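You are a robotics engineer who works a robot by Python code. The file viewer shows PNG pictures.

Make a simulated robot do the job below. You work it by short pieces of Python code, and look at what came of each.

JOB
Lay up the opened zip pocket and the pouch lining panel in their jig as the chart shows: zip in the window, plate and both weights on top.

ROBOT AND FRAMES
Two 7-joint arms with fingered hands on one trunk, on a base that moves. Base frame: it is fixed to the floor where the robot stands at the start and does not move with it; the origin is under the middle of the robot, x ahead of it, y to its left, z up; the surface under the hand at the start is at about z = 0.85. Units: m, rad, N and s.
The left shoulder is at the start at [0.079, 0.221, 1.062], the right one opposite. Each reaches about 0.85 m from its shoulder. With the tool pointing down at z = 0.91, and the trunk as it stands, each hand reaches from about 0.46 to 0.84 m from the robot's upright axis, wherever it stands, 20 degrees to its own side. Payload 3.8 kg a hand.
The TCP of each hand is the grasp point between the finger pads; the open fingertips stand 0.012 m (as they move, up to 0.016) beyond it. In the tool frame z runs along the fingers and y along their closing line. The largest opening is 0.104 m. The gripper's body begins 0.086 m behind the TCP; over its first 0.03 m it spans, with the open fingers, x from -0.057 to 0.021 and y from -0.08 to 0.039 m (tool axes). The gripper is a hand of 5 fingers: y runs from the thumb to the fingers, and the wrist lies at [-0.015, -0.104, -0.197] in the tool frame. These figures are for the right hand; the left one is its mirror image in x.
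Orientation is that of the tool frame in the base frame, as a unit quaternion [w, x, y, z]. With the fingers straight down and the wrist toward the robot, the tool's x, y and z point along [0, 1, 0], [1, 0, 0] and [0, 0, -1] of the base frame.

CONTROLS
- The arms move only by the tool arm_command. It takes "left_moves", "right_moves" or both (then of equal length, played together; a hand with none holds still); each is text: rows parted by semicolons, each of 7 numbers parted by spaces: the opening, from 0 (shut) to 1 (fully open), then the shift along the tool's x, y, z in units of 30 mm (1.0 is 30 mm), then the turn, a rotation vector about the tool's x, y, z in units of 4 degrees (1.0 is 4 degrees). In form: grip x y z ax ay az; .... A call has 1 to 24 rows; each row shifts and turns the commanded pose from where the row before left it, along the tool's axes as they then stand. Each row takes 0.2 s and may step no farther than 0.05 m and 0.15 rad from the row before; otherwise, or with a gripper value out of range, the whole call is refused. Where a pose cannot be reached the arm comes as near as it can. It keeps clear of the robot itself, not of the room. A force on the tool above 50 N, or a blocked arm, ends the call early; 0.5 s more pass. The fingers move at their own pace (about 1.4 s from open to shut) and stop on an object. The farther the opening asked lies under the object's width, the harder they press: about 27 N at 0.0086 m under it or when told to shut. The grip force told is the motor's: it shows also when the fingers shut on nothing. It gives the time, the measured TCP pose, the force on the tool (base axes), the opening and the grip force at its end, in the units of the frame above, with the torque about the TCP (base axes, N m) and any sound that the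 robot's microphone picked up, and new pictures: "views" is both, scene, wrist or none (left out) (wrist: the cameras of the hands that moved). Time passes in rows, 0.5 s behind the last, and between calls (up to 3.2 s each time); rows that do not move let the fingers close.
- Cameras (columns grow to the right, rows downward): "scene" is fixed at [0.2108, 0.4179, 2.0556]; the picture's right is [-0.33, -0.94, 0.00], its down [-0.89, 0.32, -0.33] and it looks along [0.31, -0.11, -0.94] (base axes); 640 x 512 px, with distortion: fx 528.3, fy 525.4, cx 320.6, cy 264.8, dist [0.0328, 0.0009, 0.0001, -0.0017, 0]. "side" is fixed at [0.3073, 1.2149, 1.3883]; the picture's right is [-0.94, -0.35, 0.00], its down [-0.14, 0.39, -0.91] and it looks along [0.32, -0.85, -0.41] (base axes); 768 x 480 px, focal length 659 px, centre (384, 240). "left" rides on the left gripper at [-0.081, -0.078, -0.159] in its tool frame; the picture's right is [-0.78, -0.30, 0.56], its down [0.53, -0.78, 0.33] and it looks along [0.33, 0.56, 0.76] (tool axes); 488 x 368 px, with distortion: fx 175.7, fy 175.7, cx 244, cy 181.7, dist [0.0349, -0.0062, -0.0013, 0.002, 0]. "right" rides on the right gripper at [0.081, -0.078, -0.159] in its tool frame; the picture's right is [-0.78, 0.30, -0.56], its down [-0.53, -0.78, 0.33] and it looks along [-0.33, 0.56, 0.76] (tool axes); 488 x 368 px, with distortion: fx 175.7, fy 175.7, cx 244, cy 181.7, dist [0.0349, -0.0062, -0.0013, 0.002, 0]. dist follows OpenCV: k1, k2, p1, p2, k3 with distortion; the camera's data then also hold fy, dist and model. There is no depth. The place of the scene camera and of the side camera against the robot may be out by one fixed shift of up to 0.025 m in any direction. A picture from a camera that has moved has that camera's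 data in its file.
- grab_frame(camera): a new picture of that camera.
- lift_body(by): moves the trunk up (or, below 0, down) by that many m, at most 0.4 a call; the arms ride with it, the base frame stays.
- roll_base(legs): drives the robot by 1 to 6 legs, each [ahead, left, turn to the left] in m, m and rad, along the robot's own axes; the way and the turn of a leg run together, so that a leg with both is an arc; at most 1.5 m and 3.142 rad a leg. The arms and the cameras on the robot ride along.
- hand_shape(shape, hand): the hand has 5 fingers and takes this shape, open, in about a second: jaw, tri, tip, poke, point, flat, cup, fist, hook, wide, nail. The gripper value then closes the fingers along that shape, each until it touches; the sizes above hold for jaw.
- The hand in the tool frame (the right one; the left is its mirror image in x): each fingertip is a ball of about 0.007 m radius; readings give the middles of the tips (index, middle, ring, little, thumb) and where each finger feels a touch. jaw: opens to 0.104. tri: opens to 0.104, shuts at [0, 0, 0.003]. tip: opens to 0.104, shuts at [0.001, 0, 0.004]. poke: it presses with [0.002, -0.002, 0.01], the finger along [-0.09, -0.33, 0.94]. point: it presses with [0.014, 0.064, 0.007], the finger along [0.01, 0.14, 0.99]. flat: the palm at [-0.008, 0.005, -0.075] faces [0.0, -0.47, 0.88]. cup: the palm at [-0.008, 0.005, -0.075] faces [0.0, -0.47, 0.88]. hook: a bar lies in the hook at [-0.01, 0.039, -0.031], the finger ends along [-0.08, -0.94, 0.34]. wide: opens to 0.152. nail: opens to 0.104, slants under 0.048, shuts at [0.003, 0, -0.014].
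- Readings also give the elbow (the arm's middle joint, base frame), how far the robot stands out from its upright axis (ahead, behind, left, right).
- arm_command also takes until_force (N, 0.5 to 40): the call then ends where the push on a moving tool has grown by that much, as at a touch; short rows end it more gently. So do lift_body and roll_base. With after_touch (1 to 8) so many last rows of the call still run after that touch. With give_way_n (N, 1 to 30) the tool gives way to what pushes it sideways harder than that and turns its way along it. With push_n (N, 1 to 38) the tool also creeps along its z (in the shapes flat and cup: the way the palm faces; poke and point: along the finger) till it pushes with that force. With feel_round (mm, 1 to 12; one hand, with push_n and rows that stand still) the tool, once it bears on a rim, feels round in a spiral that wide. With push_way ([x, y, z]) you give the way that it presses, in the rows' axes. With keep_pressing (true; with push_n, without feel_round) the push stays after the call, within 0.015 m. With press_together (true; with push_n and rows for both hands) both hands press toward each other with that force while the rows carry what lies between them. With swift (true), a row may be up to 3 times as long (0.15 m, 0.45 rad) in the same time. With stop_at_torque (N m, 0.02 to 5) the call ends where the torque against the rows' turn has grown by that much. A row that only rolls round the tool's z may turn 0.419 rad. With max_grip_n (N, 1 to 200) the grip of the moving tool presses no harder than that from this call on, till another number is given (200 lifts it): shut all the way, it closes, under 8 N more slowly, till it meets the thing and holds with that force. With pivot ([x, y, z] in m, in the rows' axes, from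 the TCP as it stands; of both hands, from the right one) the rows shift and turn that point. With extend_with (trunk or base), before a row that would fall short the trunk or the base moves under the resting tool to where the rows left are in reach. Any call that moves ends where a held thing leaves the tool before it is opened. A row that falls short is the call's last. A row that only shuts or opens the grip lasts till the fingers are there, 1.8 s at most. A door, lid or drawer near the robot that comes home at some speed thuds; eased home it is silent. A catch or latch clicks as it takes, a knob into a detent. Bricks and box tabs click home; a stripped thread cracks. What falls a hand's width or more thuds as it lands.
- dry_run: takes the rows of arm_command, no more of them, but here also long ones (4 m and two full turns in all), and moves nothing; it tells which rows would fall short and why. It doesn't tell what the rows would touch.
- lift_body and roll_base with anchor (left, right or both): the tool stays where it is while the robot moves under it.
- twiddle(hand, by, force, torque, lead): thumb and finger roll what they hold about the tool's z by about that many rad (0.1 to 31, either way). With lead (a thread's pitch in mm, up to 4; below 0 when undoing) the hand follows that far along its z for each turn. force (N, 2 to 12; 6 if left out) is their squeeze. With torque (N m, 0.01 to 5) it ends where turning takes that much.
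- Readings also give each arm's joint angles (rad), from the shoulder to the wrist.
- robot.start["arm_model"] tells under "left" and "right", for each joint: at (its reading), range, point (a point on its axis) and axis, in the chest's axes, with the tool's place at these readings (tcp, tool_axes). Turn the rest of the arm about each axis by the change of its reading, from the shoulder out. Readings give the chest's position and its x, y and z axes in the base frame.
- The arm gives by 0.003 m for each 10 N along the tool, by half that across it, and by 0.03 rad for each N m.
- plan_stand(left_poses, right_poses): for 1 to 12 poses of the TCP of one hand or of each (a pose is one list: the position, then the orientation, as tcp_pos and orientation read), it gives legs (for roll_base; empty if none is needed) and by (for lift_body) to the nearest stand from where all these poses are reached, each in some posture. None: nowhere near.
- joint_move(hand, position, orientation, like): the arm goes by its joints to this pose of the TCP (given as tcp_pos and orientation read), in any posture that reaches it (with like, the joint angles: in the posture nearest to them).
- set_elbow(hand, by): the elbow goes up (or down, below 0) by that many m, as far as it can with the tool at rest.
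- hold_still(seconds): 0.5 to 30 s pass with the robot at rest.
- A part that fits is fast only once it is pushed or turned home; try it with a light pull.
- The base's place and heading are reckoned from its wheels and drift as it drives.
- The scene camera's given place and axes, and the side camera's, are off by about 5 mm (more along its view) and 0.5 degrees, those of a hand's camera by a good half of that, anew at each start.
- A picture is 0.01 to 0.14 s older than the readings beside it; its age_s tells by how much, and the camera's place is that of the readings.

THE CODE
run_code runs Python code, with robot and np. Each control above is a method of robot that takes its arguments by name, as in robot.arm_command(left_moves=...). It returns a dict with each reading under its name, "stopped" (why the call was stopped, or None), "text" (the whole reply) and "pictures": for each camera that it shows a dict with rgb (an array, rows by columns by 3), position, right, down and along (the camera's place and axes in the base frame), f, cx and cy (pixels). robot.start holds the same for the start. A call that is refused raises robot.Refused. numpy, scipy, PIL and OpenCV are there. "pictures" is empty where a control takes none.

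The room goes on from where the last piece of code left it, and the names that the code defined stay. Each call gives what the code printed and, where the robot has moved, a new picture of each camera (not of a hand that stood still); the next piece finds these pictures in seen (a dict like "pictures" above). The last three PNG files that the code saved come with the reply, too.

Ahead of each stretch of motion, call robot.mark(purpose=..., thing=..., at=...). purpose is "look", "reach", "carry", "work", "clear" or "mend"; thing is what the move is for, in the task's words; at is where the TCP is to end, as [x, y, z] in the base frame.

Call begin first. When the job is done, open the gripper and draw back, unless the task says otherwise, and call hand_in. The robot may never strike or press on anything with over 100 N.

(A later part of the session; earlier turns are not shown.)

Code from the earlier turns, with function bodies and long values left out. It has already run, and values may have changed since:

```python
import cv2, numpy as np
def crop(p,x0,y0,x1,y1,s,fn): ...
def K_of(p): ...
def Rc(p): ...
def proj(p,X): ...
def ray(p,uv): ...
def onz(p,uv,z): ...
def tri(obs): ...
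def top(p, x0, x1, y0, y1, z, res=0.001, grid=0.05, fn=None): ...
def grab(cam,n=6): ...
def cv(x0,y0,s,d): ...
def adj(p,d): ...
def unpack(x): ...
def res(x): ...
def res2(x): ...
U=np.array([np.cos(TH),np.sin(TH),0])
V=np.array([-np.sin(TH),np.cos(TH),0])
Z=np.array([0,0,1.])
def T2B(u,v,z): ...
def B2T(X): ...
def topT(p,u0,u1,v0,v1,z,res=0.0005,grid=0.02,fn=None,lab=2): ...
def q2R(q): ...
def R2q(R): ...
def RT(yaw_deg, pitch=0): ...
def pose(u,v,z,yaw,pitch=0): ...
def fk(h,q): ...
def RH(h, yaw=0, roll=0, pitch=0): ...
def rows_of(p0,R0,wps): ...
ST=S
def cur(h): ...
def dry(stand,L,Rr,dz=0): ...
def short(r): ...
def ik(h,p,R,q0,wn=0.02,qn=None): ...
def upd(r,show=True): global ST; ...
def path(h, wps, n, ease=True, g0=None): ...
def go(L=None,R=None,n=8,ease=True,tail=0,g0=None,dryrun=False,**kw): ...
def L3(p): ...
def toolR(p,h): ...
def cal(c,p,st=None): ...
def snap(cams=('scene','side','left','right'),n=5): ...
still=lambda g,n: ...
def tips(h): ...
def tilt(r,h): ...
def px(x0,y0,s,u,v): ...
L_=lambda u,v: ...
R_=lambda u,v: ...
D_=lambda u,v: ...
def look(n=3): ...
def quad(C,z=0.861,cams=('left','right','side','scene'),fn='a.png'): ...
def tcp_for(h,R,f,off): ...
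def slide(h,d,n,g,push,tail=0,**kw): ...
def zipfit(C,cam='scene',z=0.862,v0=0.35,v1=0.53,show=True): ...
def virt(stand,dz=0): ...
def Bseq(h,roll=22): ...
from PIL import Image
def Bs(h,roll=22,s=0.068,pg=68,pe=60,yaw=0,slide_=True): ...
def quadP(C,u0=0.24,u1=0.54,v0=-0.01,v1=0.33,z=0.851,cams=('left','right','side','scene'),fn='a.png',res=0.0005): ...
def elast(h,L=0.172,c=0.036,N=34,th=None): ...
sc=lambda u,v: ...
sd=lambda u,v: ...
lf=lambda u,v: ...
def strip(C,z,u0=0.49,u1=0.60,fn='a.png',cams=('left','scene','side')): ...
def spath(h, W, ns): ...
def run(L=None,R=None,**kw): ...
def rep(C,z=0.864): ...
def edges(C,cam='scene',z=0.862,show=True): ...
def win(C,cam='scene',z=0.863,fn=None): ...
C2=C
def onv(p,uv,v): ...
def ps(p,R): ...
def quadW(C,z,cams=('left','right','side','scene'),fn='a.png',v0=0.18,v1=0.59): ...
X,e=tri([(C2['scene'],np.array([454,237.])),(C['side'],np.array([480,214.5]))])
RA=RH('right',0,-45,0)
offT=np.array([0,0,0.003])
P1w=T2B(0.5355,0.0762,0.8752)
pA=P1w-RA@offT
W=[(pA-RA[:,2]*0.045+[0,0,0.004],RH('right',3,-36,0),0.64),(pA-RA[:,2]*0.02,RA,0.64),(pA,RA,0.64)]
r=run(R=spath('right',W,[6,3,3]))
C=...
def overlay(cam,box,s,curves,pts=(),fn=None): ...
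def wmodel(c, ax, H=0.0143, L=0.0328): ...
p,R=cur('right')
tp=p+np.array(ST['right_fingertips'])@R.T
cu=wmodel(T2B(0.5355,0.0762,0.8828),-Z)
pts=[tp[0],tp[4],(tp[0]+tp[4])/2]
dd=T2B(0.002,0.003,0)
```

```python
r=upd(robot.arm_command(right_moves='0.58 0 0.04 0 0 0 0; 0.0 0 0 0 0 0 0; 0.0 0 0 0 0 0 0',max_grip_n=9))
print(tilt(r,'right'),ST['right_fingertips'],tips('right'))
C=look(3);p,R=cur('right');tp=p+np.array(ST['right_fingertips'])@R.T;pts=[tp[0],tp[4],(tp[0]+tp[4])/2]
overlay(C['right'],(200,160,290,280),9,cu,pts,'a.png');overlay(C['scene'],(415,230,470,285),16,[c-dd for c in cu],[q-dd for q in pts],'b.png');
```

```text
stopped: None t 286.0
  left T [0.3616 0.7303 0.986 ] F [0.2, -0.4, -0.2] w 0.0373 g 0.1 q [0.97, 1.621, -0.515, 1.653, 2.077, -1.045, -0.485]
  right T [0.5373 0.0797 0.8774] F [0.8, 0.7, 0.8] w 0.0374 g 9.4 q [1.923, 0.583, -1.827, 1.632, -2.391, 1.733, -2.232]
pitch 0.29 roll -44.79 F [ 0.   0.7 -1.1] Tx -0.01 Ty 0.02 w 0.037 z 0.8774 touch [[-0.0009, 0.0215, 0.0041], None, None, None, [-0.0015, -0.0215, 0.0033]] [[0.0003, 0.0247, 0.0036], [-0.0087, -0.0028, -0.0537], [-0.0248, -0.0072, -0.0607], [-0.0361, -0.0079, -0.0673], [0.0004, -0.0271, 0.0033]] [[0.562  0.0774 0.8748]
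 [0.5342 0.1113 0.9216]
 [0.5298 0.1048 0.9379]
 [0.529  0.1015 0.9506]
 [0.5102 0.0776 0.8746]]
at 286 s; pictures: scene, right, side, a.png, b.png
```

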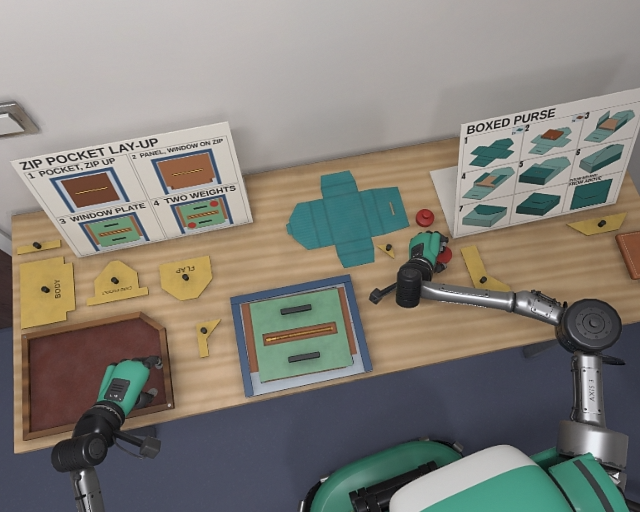

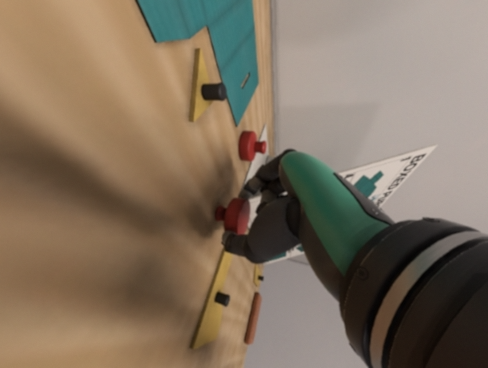

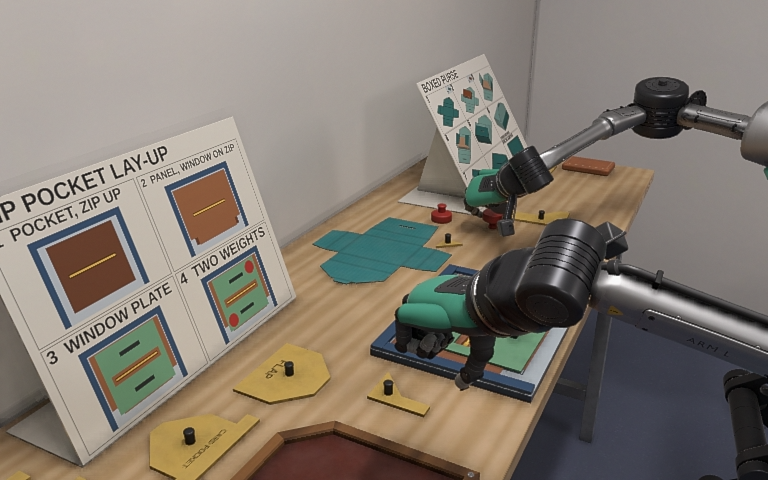

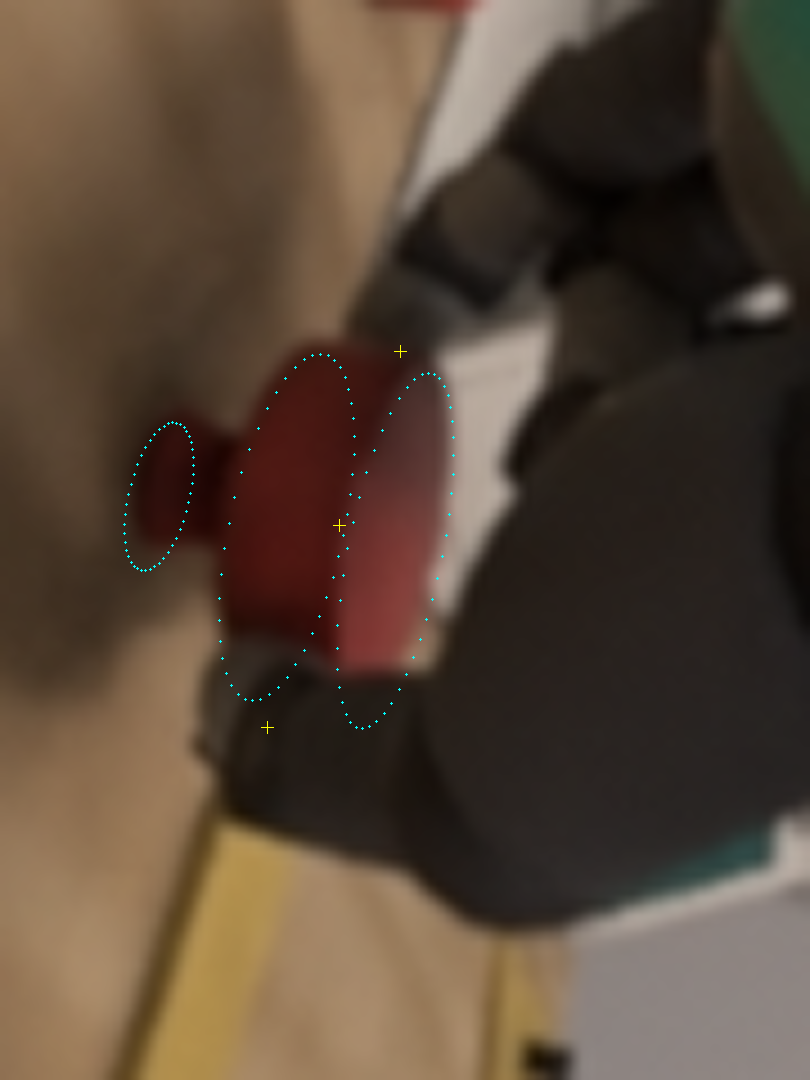

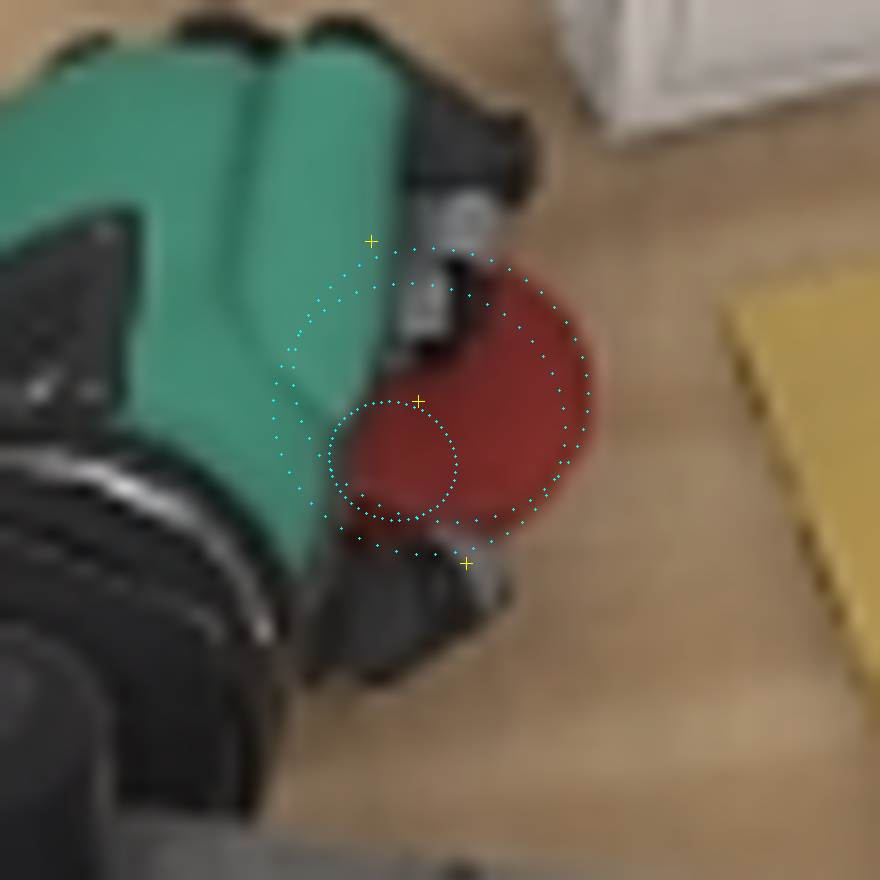

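```python
p,R=cur('right');Pw=p+R@offT;Cg=C
def tp_(P,roll,yaw=0): 
    R=RH('right',yaw,roll,0);return (P-R@offT,R,0)
P2w=T2B(0.455,0.15,0.879)
robot.mark(purpose="mend",thing="first weight",at=[float(x) for x in P2w])
W=[(p+[0,0,0.011],R,0),tp_(T2B(0.50,0.11,0.888),-18),tp_(T2B(0.465,0.142,0.887),22),tp_(P2w,45)]
r=run(R=spath('right',W,[3,5,6,5]))
if r:
    print(tilt(r,'right'),ST['right_fingertips'],tips('right'));C=look(3)
    p,R=cur('right');P=p+R@offT;cu=wmodel(P-V*0.008,V)
    overlay(C['right'],(200,160,290,280),9,cu,[P],'a.png');overlay(C['scene'],(385,245,455,315),14,[c-dd for c in cu],[P-dd],'b.png');overlay(C['side'],(490,200,570,265),14,[c-dd for c in cu],[P-dd],'c.png');
```

```text
stopped: None t 290.3
  left T [0.3616 0.7301 0.9861] F [-0.3, -0.1, -0.5] w 0.0373 g 0.0 q [0.97, 1.621, -0.515, 1.653, 2.077, -1.045, -0.485]
  right T [0.4527 0.1479 0.8805] F [0.5, 0.3, -1.8] w 0.037 g 8.9 q [1.536, 1.365, -1.457, 2.133, -1.96, 0.522, -1.796]
pitch -0.15 roll 45.01 F [-1.   0.5  1.5] Tx 0.01 Ty 0.00 w 0.037 z 0.8805 touch [[-0.001, 0.0203, 0.0041], None, None, None, [-0.0026, -0.0223, 0.0027]] [[0.0003, 0.0247, 0.0036], [-0.009, -0.0007, -0.0589], [-0.0254, -0.0034, -0.0662], [-0.0366, -0.005, -0.07], [-0.0011, -0.0271, 0.002]] [[0.4774 0.1506 0.8781]
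 [0.4521 0.0998 0.9158]
 [0.4493 0.0831 0.9093]
 [0.4477 0.0725 0.9041]
 [0.4256 0.1485 0.8784]]
at 290 s; pictures: scene, right, side, a.png, b.png, c.png
```

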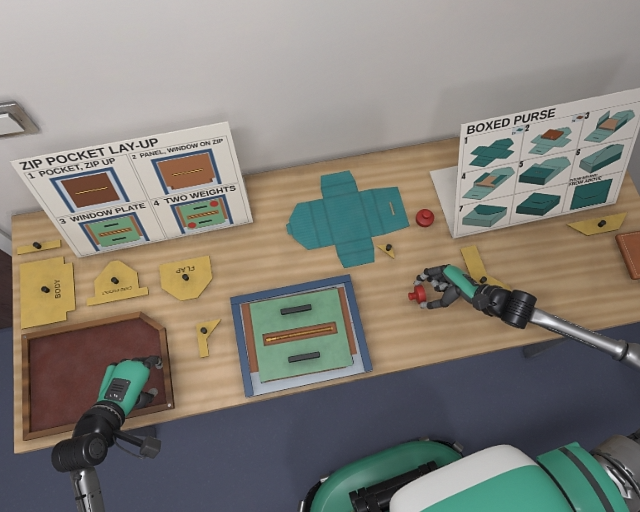

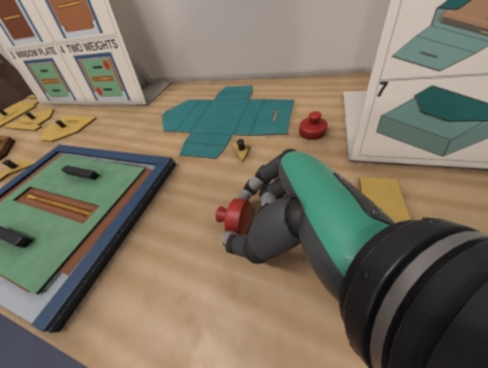

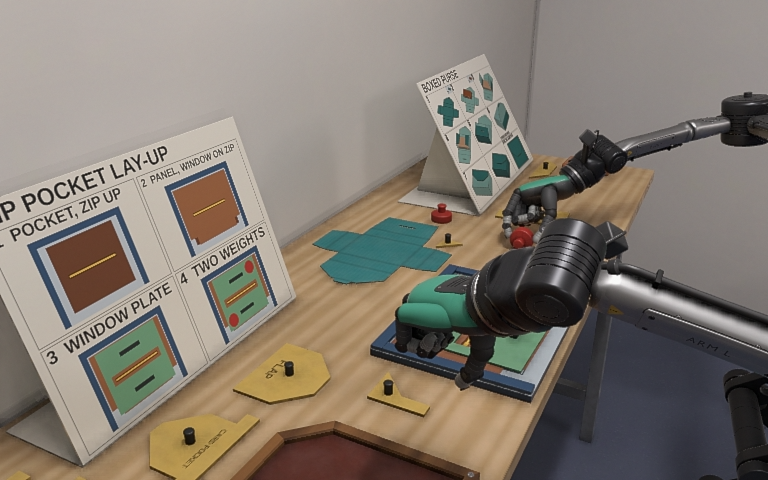

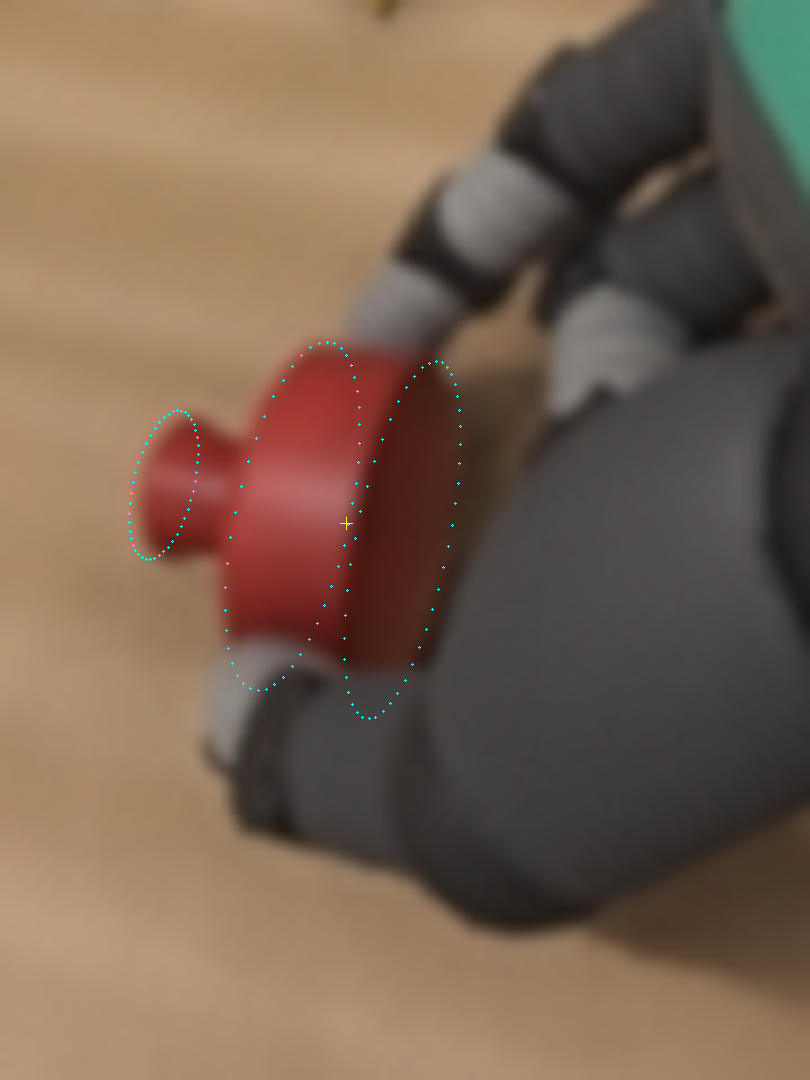

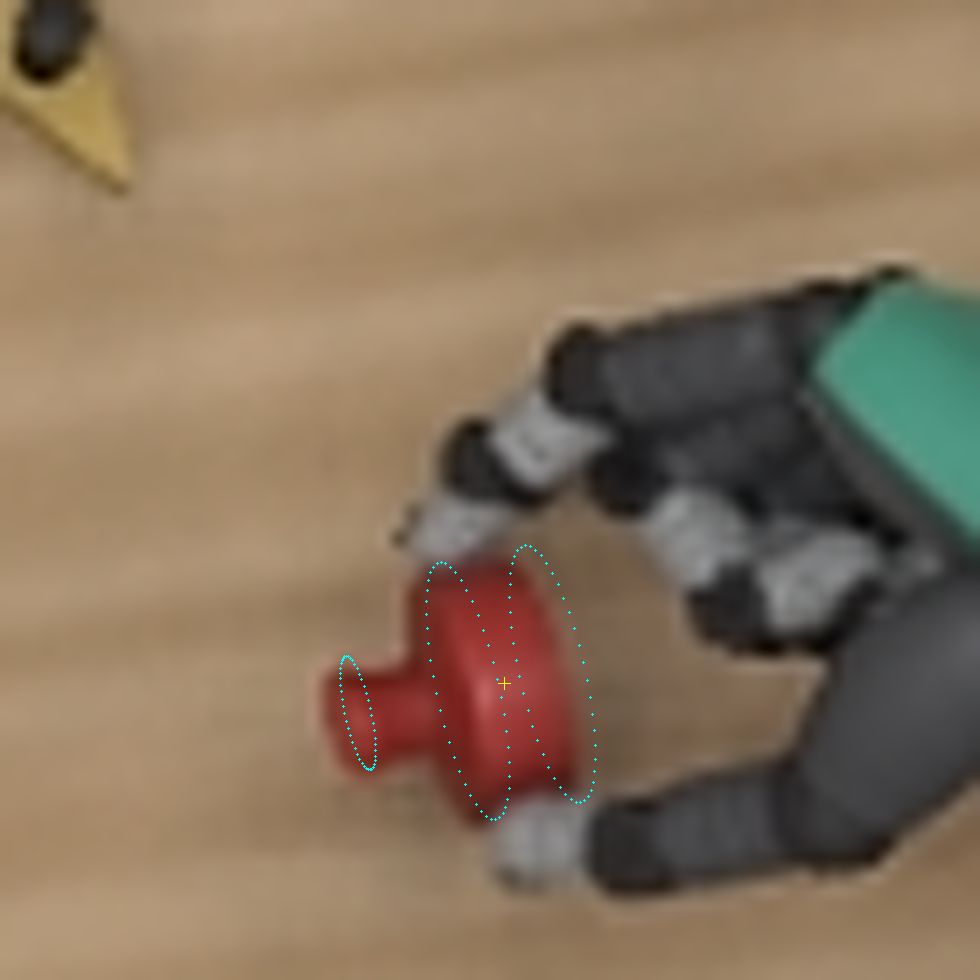

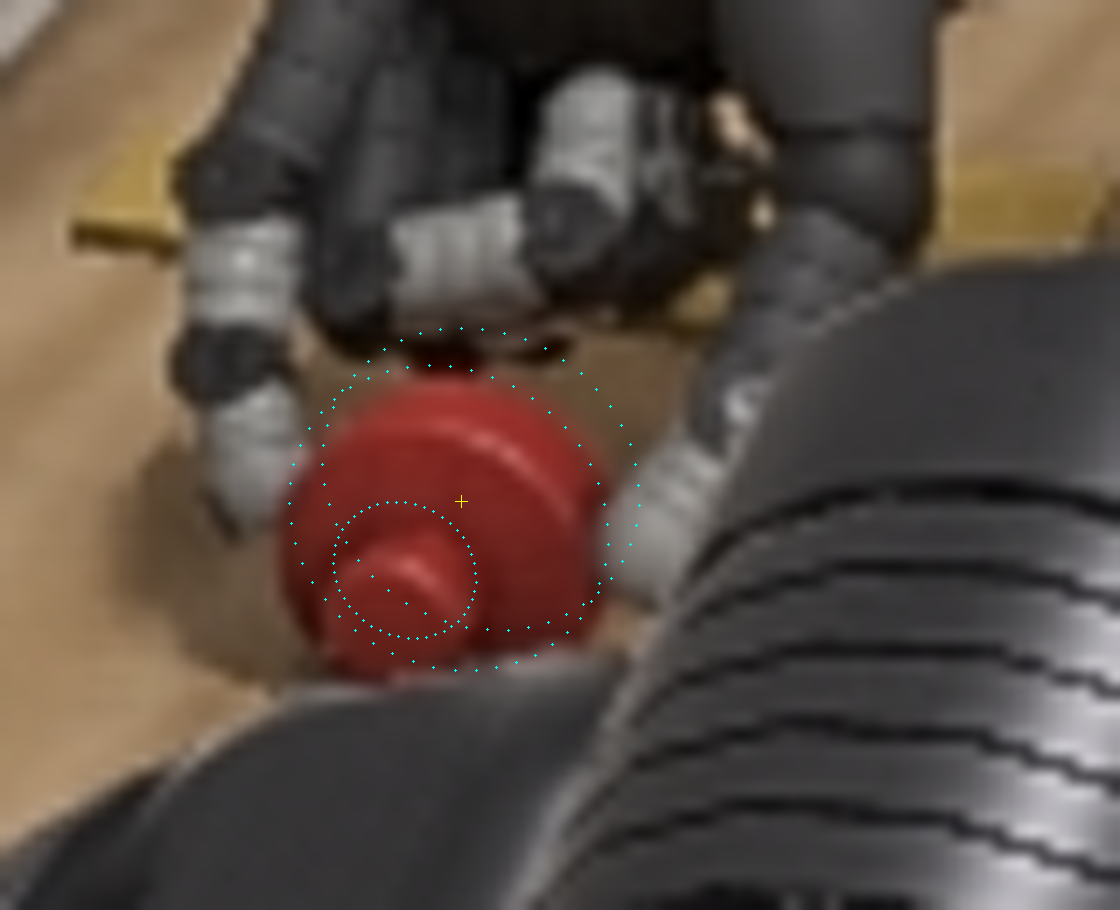

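```python
p,R=cur('right')
r=run(R=spath('right',[(p+[0,0,-0.010],R,0)],[7]),until_force=2.5)
print(tilt(r,'right'),tips('right'))
if r['stopped']:
    r=upd(robot.arm_command(right_moves=still(0.5,2)));print(tilt(r,'right'),ST['right_fingertips'])
C=look(3);p,R=cur('right');P=p+R@offT;cu=wmodel(P-V*0.008,V)
overlay(C['right'],(200,160,290,280),9,cu,[P],'a.png');overlay(C['scene'],(385,245,455,315),14,[c-dd for c in cu],[P-dd],'b.png');overlay(C['side'],(490,200,570,265),14,[c-dd for c in cu],[P-dd],'c.png');print(B2T(P))
```

```text
stopped: stopped in row 4 (right hand): the force on the tool changed by as much as was asked; the commanded pose now lies on the row's line, as far along as the tool got t 291.6
  left T [0.3615 0.7301 0.9859] F [0.2, 0.4, 0.5] w 0.0373 g 0.0 q [0.97, 1.621, -0.515, 1.653, 2.077, -1.045, -0.485]
  right T [0.4539 0.147  0.8791] F [-0.3, 0.0, -0.4] w 0.0368 g 8.8 q [1.531, 1.361, -1.457, 2.131, -1.969, 0.52, -1.791]
pitch -0.18 roll 44.98 F [-0.3 -0.3  0.3] Tx -0.02 Ty 0.02 w 0.037 z 0.8791 touch [[-0.0012, 0.0198, 0.003], None, None, None, [0.0001, -0.0222, 0.0026]] [[0.4786 0.1497 0.8767]
 [0.4533 0.099  0.9144]
 [0.4505 0.0823 0.908 ]
 [0.4489 0.0717 0.9028]
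 [0.4272 0.1496 0.8779]]
stopped: None t 293.2
  left T [0.3614 0.7302 0.9861] F [0.2, -0.3, -0.1] w 0.0373 g 0.1 q [0.97, 1.621, -0.515, 1.653, 2.077, -1.045, -0.485]
  right T [0.4541 0.147  0.8795] F [-0.1, -0.3, -0.6] w 0.0521 g 0.1 q [1.531, 1.361, -1.457, 2.131, -1.969, 0.52, -1.791]
pitch -0.03 roll 44.99 F [-0.6 -0.1  0.2] Tx 0.01 Ty 0.01 w 0.052 z 0.8795 touch None [[0.0002, 0.0332, 0.004], [-0.0092, -0.0039, -0.0473], [-0.0251, -0.0086, -0.0567], [-0.0364, -0.0078, -0.0623], [0.0001, -0.0336, 0.0027]]
[0.45412153 0.14916266 0.87737822]
at 293 s; pictures: scene, right, side, a.png, b.png, c.png
```

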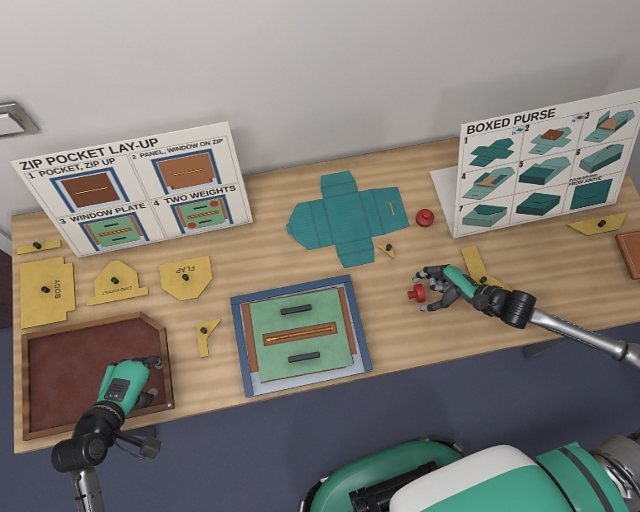

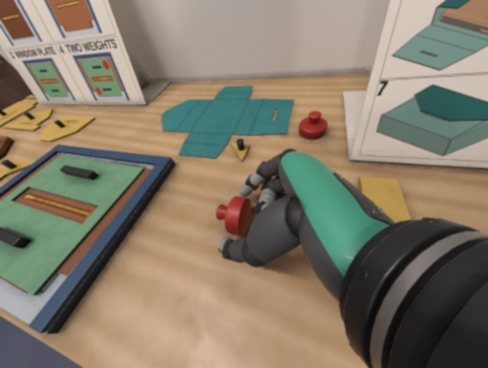

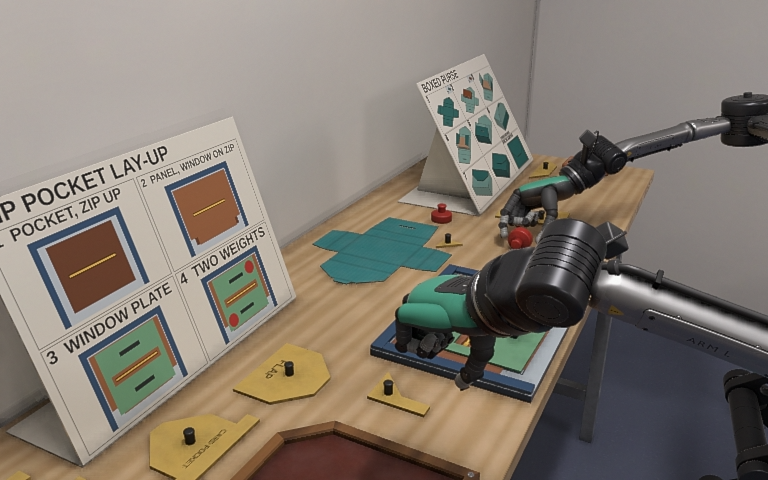

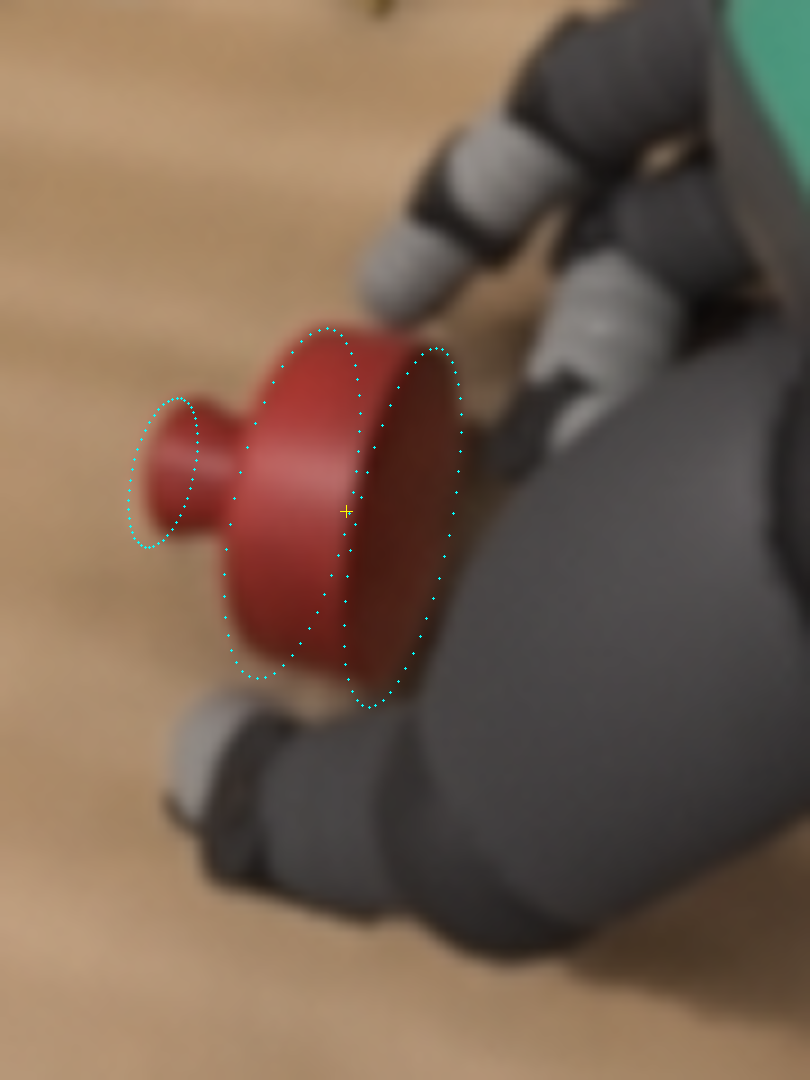

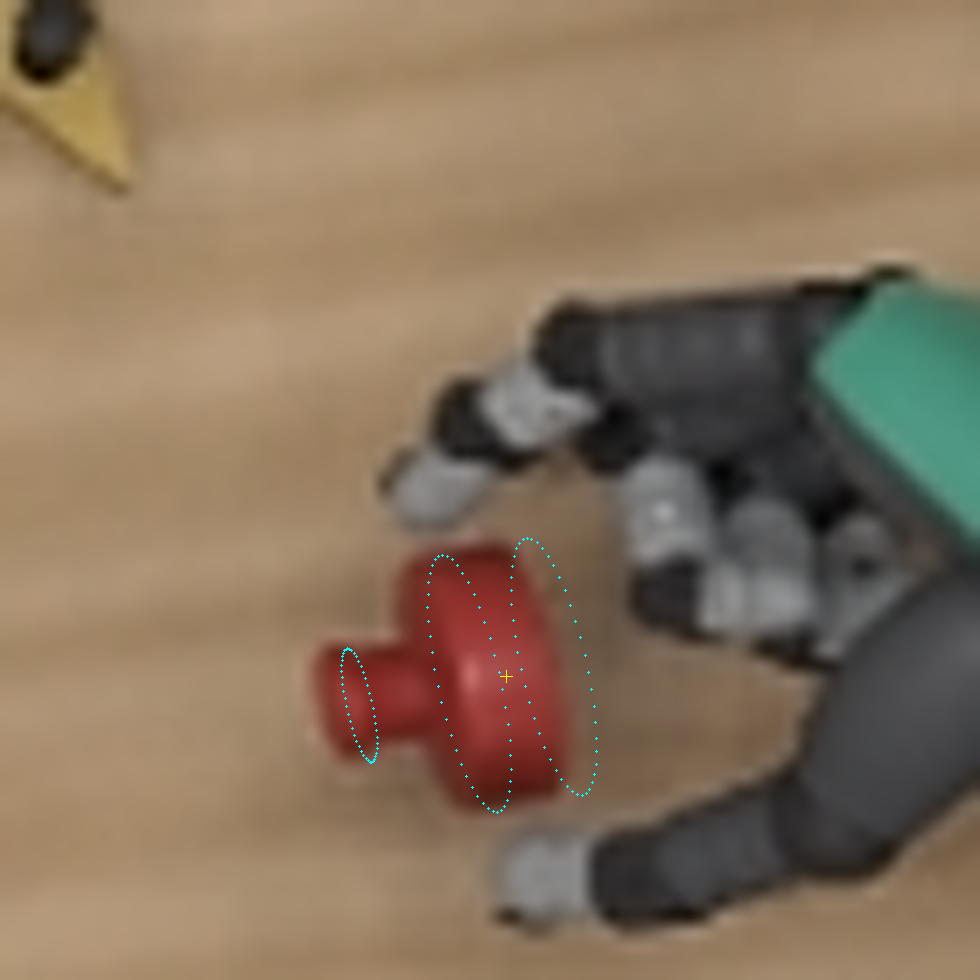

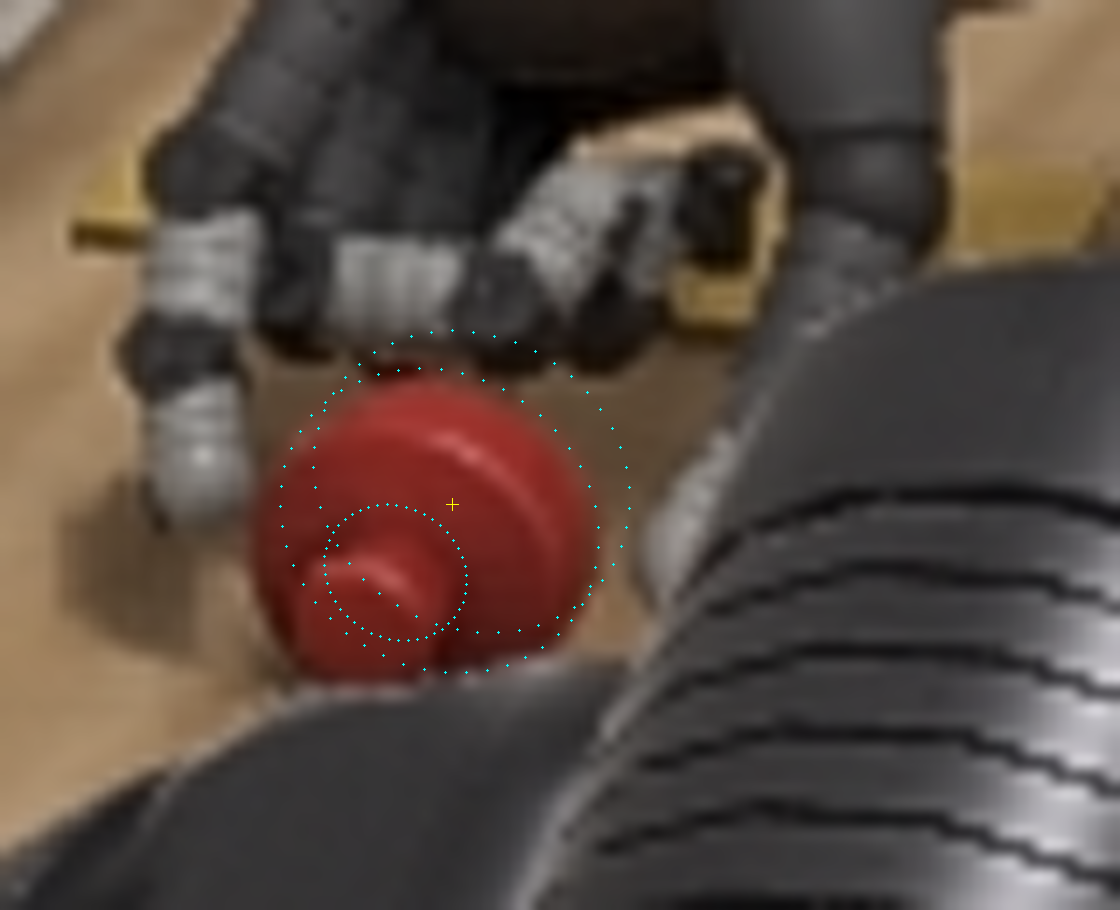

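```python
def redmask(im):
    im=im.astype(float);return (im[...,0]>1.9*im[...,1])&(im[...,0]>1.9*im[...,2])&(im[...,0]>50)
def wsil(cam,box,s,c,ax):
    x0,y0,x1,y1=box;m=np.zeros(((y1-y0)*s,(x1-x0)*s),np.uint8)
    ax=np.array(ax,float);e1=np.cross(ax,U);e1/=np.linalg.norm(e1);e2=np.cross(ax,e1);t=np.linspace(0,2*np.pi,40)[:,None]
    ci=lambda h,r:c+ax*h+r*(np.cos(t)*e1+np.sin(t)*e2)
    for a,b in (((0.0005,0.0212),(0.0138,0.0212)),((0.014,0.0076),(0.029,0.0076)),((0.029,0.009),(0.032,0.009))):
        q=(proj(cam,np.vstack([ci(*a),ci(*b)]))-[x0,y0]+.5)*s-.5
        cv2.fillConvexPoly(m,cv2.convexHull(np.round(q).astype(np.int32)),1)
    return m>0
def wfit(cam,box,c0,ax,s=8,rng=0.008,st=0.0005):
    x0,y0,x1,y1=box;M=redmask(cv2.resize(cam['rgb'][y0:y1,x0:x1],None,fx=s,fy=s,interpolation=cv2.INTER_CUBIC));best=(-1e9,)
    for du in np.arange(-rng,rng+1e-9,st):
        for dv in np.arange(-rng,rng+1e-9,st):
            S=wsil(cam,box,s,c0+du*U+dv*V,ax);sc_=(S&M).sum()/(S|M).sum()
            if sc_>best[0]: best=(sc_,du,dv)
    return np.round(B2T(c0+best[1]*U+best[2]*V),4),round(best[0],3)
C=look(3)
print(wfit(C['scene'],(400,275,435,310),T2B(0.454,0.141,0.8713),V))
print(wfit(C['side'],(500,218,540,252),T2B(0.454,0.141,0.8713),V))
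print('W2 scene',wfit(C['scene'],(408,200,442,234),T2B(0.641,0.082,0.85),Z),'side',wfit(C['side'],(425,198,458,228),T2B(0.641,0.082,0.85),Z))
crop(C['scene'],385,245,455,315,14,'b.png')
```

```text
(array([0.4545, 0.141 , 0.8713]), np.float64(0.946))
(array([0.4555, 0.14  , 0.8713]), np.float64(0.899))
W2 scene (array([0.6415, 0.081 , 0.85  ]), np.float64(0.957)) side (array([0.642 , 0.0815, 0.85  ]), np.float64(0.926))
at 293 s; pictures: b.png
```

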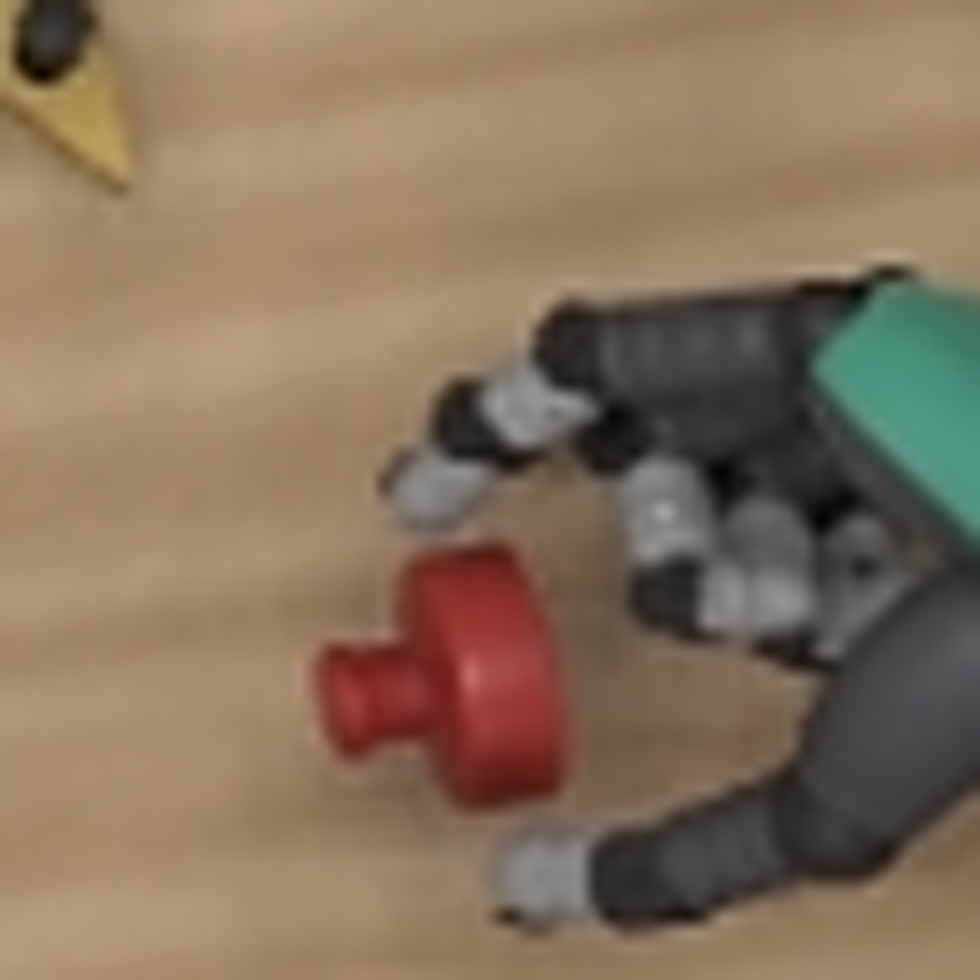

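```python
p,R=cur('right');P=p+R@offT;P3w=T2B(0.4565,0.1528,0.8725)
robot.mark(purpose="mend",thing="first weight",at=[float(x) for x in P3w])
def tq(P,roll,g,yaw=0):
    R=RH('right',yaw,roll,0);return (P-R@offT,R,g)
W=[tq(P+(P3w-P)*f+[0,0,0.003*np.sin(np.pi*f)],45-90*f,0.6) for f in (0.1,0.5,0.9,1.0)]
r=run(R=spath('right',W,[2,5,5,2]))
if r:
    print(tips('right'));C=look(3);p,R=cur('right');tp=p+np.array(ST['right_fingertips'])@R.T;pts=[tp[0],tp[4],(tp[0]+tp[4])/2]
    print(wfit(C['right'],(205,185,275,250),T2B(0.456,0.144,0.8713),V,s=4,rng=0.006,st=0.001))
    cu=wmodel(T2B(0.4565,0.1438,0.8713),V)
    overlay(C['right'],(200,160,290,280),9,cu,pts,'a.png');overlay(C['scene'],(385,255,455,325),14,[c-dd for c in cu],[q-dd for q in pts],'b.png');overlay(C['side'],(490,200,570,265),14,[c-dd for c in cu],[q-dd for q in pts],'c.png');
```

```text
stopped: None t 296.6
  left T [0.3615 0.7301 0.9857] F [-0.1, -0.6, -0.2] w 0.0373 g 0.0 q [0.969, 1.62, -0.517, 1.651, 2.077, -1.044, -0.485]
  right T [0.4572 0.1551 0.8742] F [1.3, 0.4, 0.9] w 0.0604 g 0.1 q [2.035, 0.393, -1.939, 1.775, -2.178, 1.869, -1.957]
[[0.4951 0.1525 0.8715]
 [0.4533 0.1821 0.9141]
 [0.4504 0.1766 0.9313]
 [0.4489 0.1739 0.9441]
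 [0.4183 0.1532 0.8721]]
(array([0.459 , 0.142 , 0.8713]), np.float64(0.591))
at 297 s; pictures: scene, right, side, a.png, b.png, c.png
```

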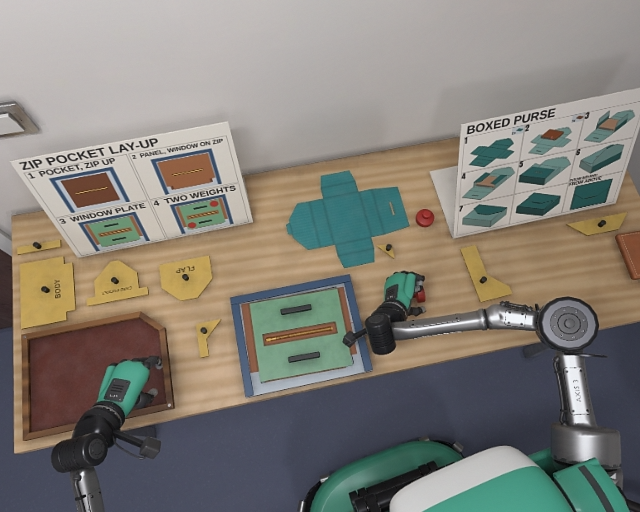

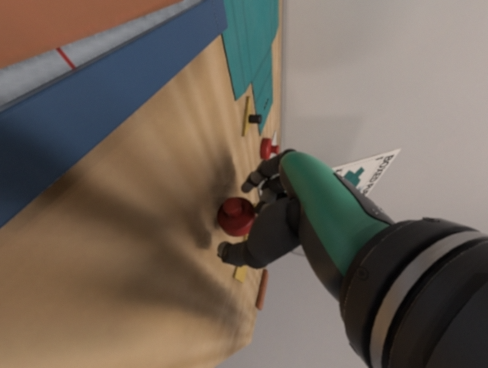

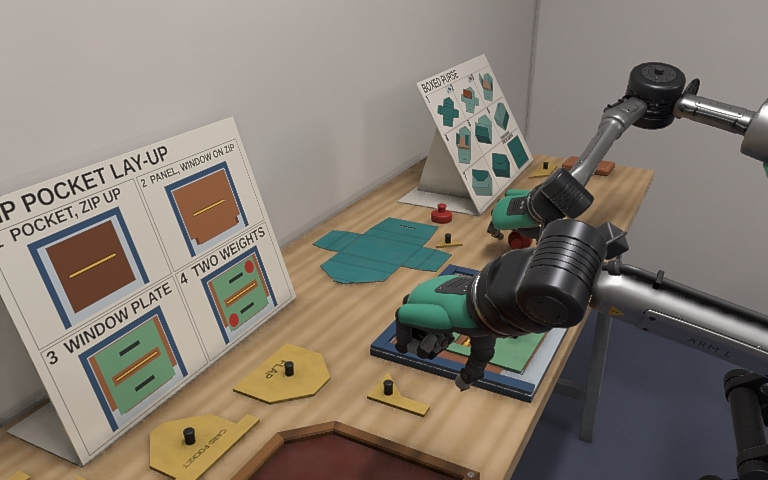

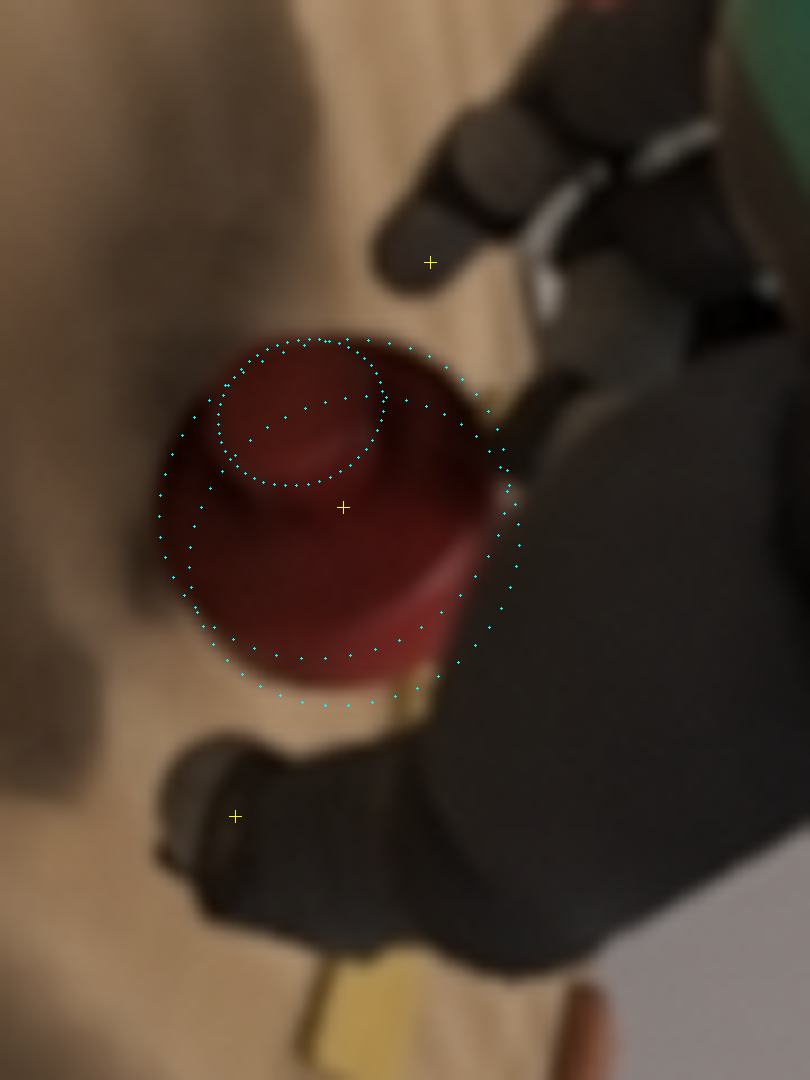

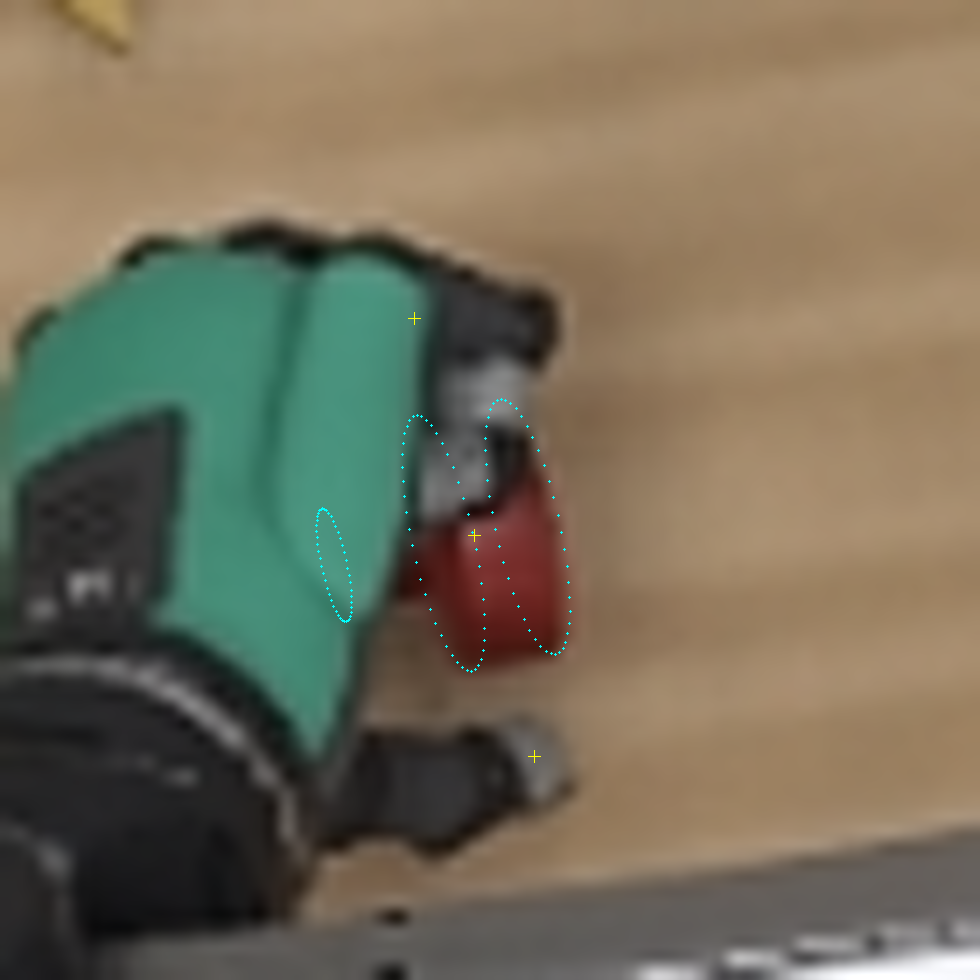

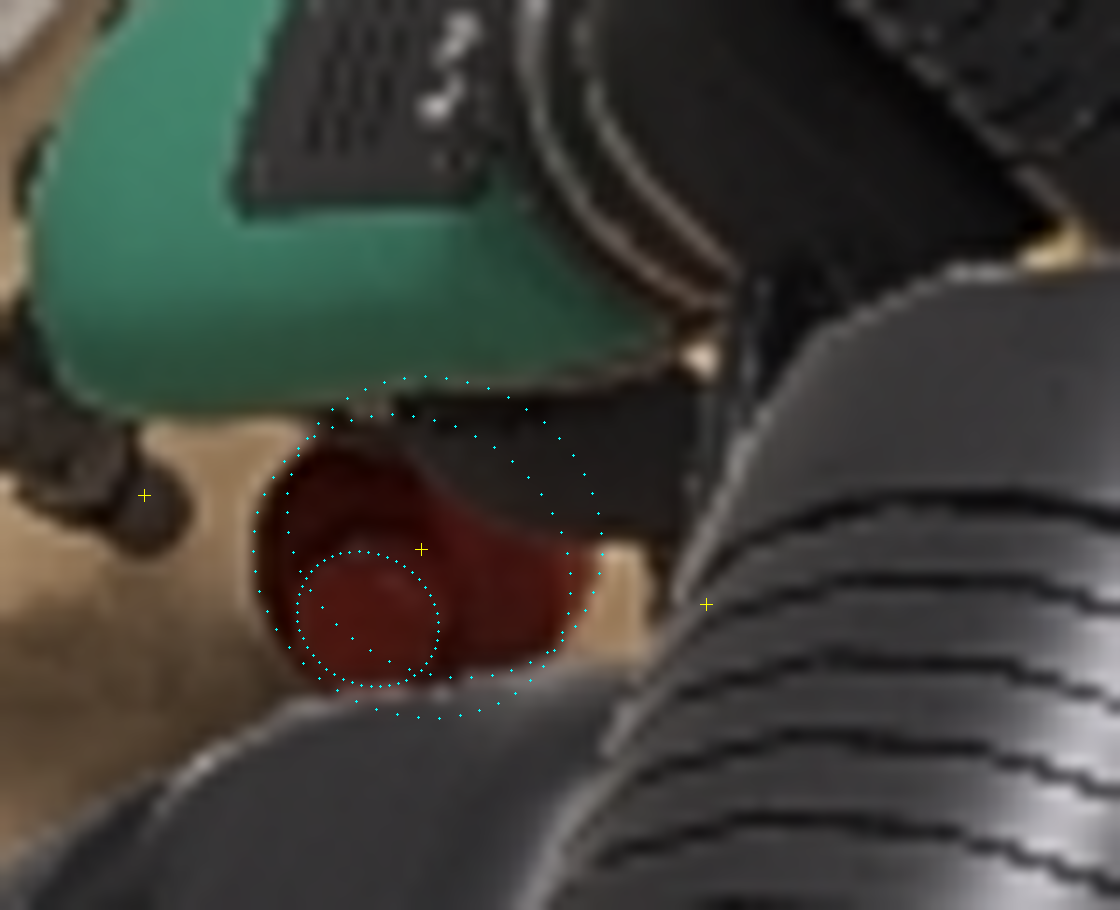

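```python
r=upd(robot.arm_command(right_moves='0.54 0 0.015 0 0 0 0; 0.0 0 0 0 0 0 0; 0.0 0 0 0 0 0 0',max_grip_n=9))
print(tilt(r,'right'),ST['right_fingertips'])
tch=r.get('right_touch')
ok=0.033<r['right_gripper_width']<0.044 and tch and tch[0] and tch[4] and abs(tch[0][0])<0.005 and abs(tch[4][0])<0.005
if ok:
    p,R=cur('right');P4w=T2B(0.480,0.363,0.890)
    robot.mark(purpose="carry",thing="first weight",at=[float(x) for x in T2B(0.480,0.361,0.883)])
    W=[(p+[0,0,0.011],R,0),tp_(T2B(0.461,0.185,0.888),-10),tp_(T2B(0.468,0.245,0.894),38),tp_(T2B(0.476,0.32,0.894),45),tp_(P4w,45)]
    r=run(R=spath('right',W,[3,5,7,4,4]))
    print(tilt(r,'right'),ST['right_fingertips'])
C=look(3);p,R=cur('right');P=p+R@offT;cu=wmodel(P-Z*0.009,Z)
overlay(C['right'],(170,130,310,300),6,cu,[P],'a.png');quad(C,0.875,cams=('left','scene'),fn='b.png');crop(C['left'],330,10,488,150,8,'c.png')
```

```text
stopped: None t 298.9
  left T [0.3615 0.7302 0.9861] F [-0.3, 0.0, 0.2] w 0.0373 g 0.0 q [0.972, 1.621, -0.513, 1.653, 2.079, -1.047, -0.483]
  right T [0.4575 0.1549 0.8742] F [0.2, -0.7, 0.9] w 0.0379 g 9.1 q [2.068, 0.384, -1.969, 1.775, -2.15, 1.847, -1.944]
pitch -0.11 roll -44.92 F [-1.1  0.3 -0.2] Tx 0.02 Ty 0.01 w 0.038 z 0.8742 touch [[0.0008, 0.0212, 0.0041], None, None, None, [0.0001, -0.0222, 0.0022]] [[-0.0002, 0.0251, 0.0046], [-0.0076, -0.0034, -0.0537], [-0.0247, -0.0069, -0.0621], [-0.0359, -0.0065, -0.0676], [-0.0013, -0.0279, 0.0035]]
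stopped: None t 304.0
  left T [0.3618 0.7296 0.9857] F [0.3, -0.4, -0.8] w 0.0373 g 0.1 q [0.972, 1.621, -0.513, 1.653, 2.077, -1.047, -0.483]
  right T [0.4791 0.3622 0.8892] F [-0.9, 0.5, -2.7] w 0.0374 g 9.0 q [1.719, 0.67, -1.602, 1.857, -2.372, 0.756, -1.21]
pitch -0.10 roll 44.88 F [-1.6 -1.   2.2] Tx -0.04 Ty -0.00 w 0.037 z 0.8892 touch [[-0.0011, 0.02, 0.0042], None, None, None, [-0.0012, -0.0216, 0.003]] [[-0.0002, 0.0251, 0.0046], [-0.0082, -0.0017, -0.0592], [-0.0251, -0.0041, -0.0656], [-0.0372, -0.0055, -0.0709], [-0.0011, -0.0282, 0.0033]]
at 304 s; pictures: scene, right, side, a.png, b.png, c.png
```

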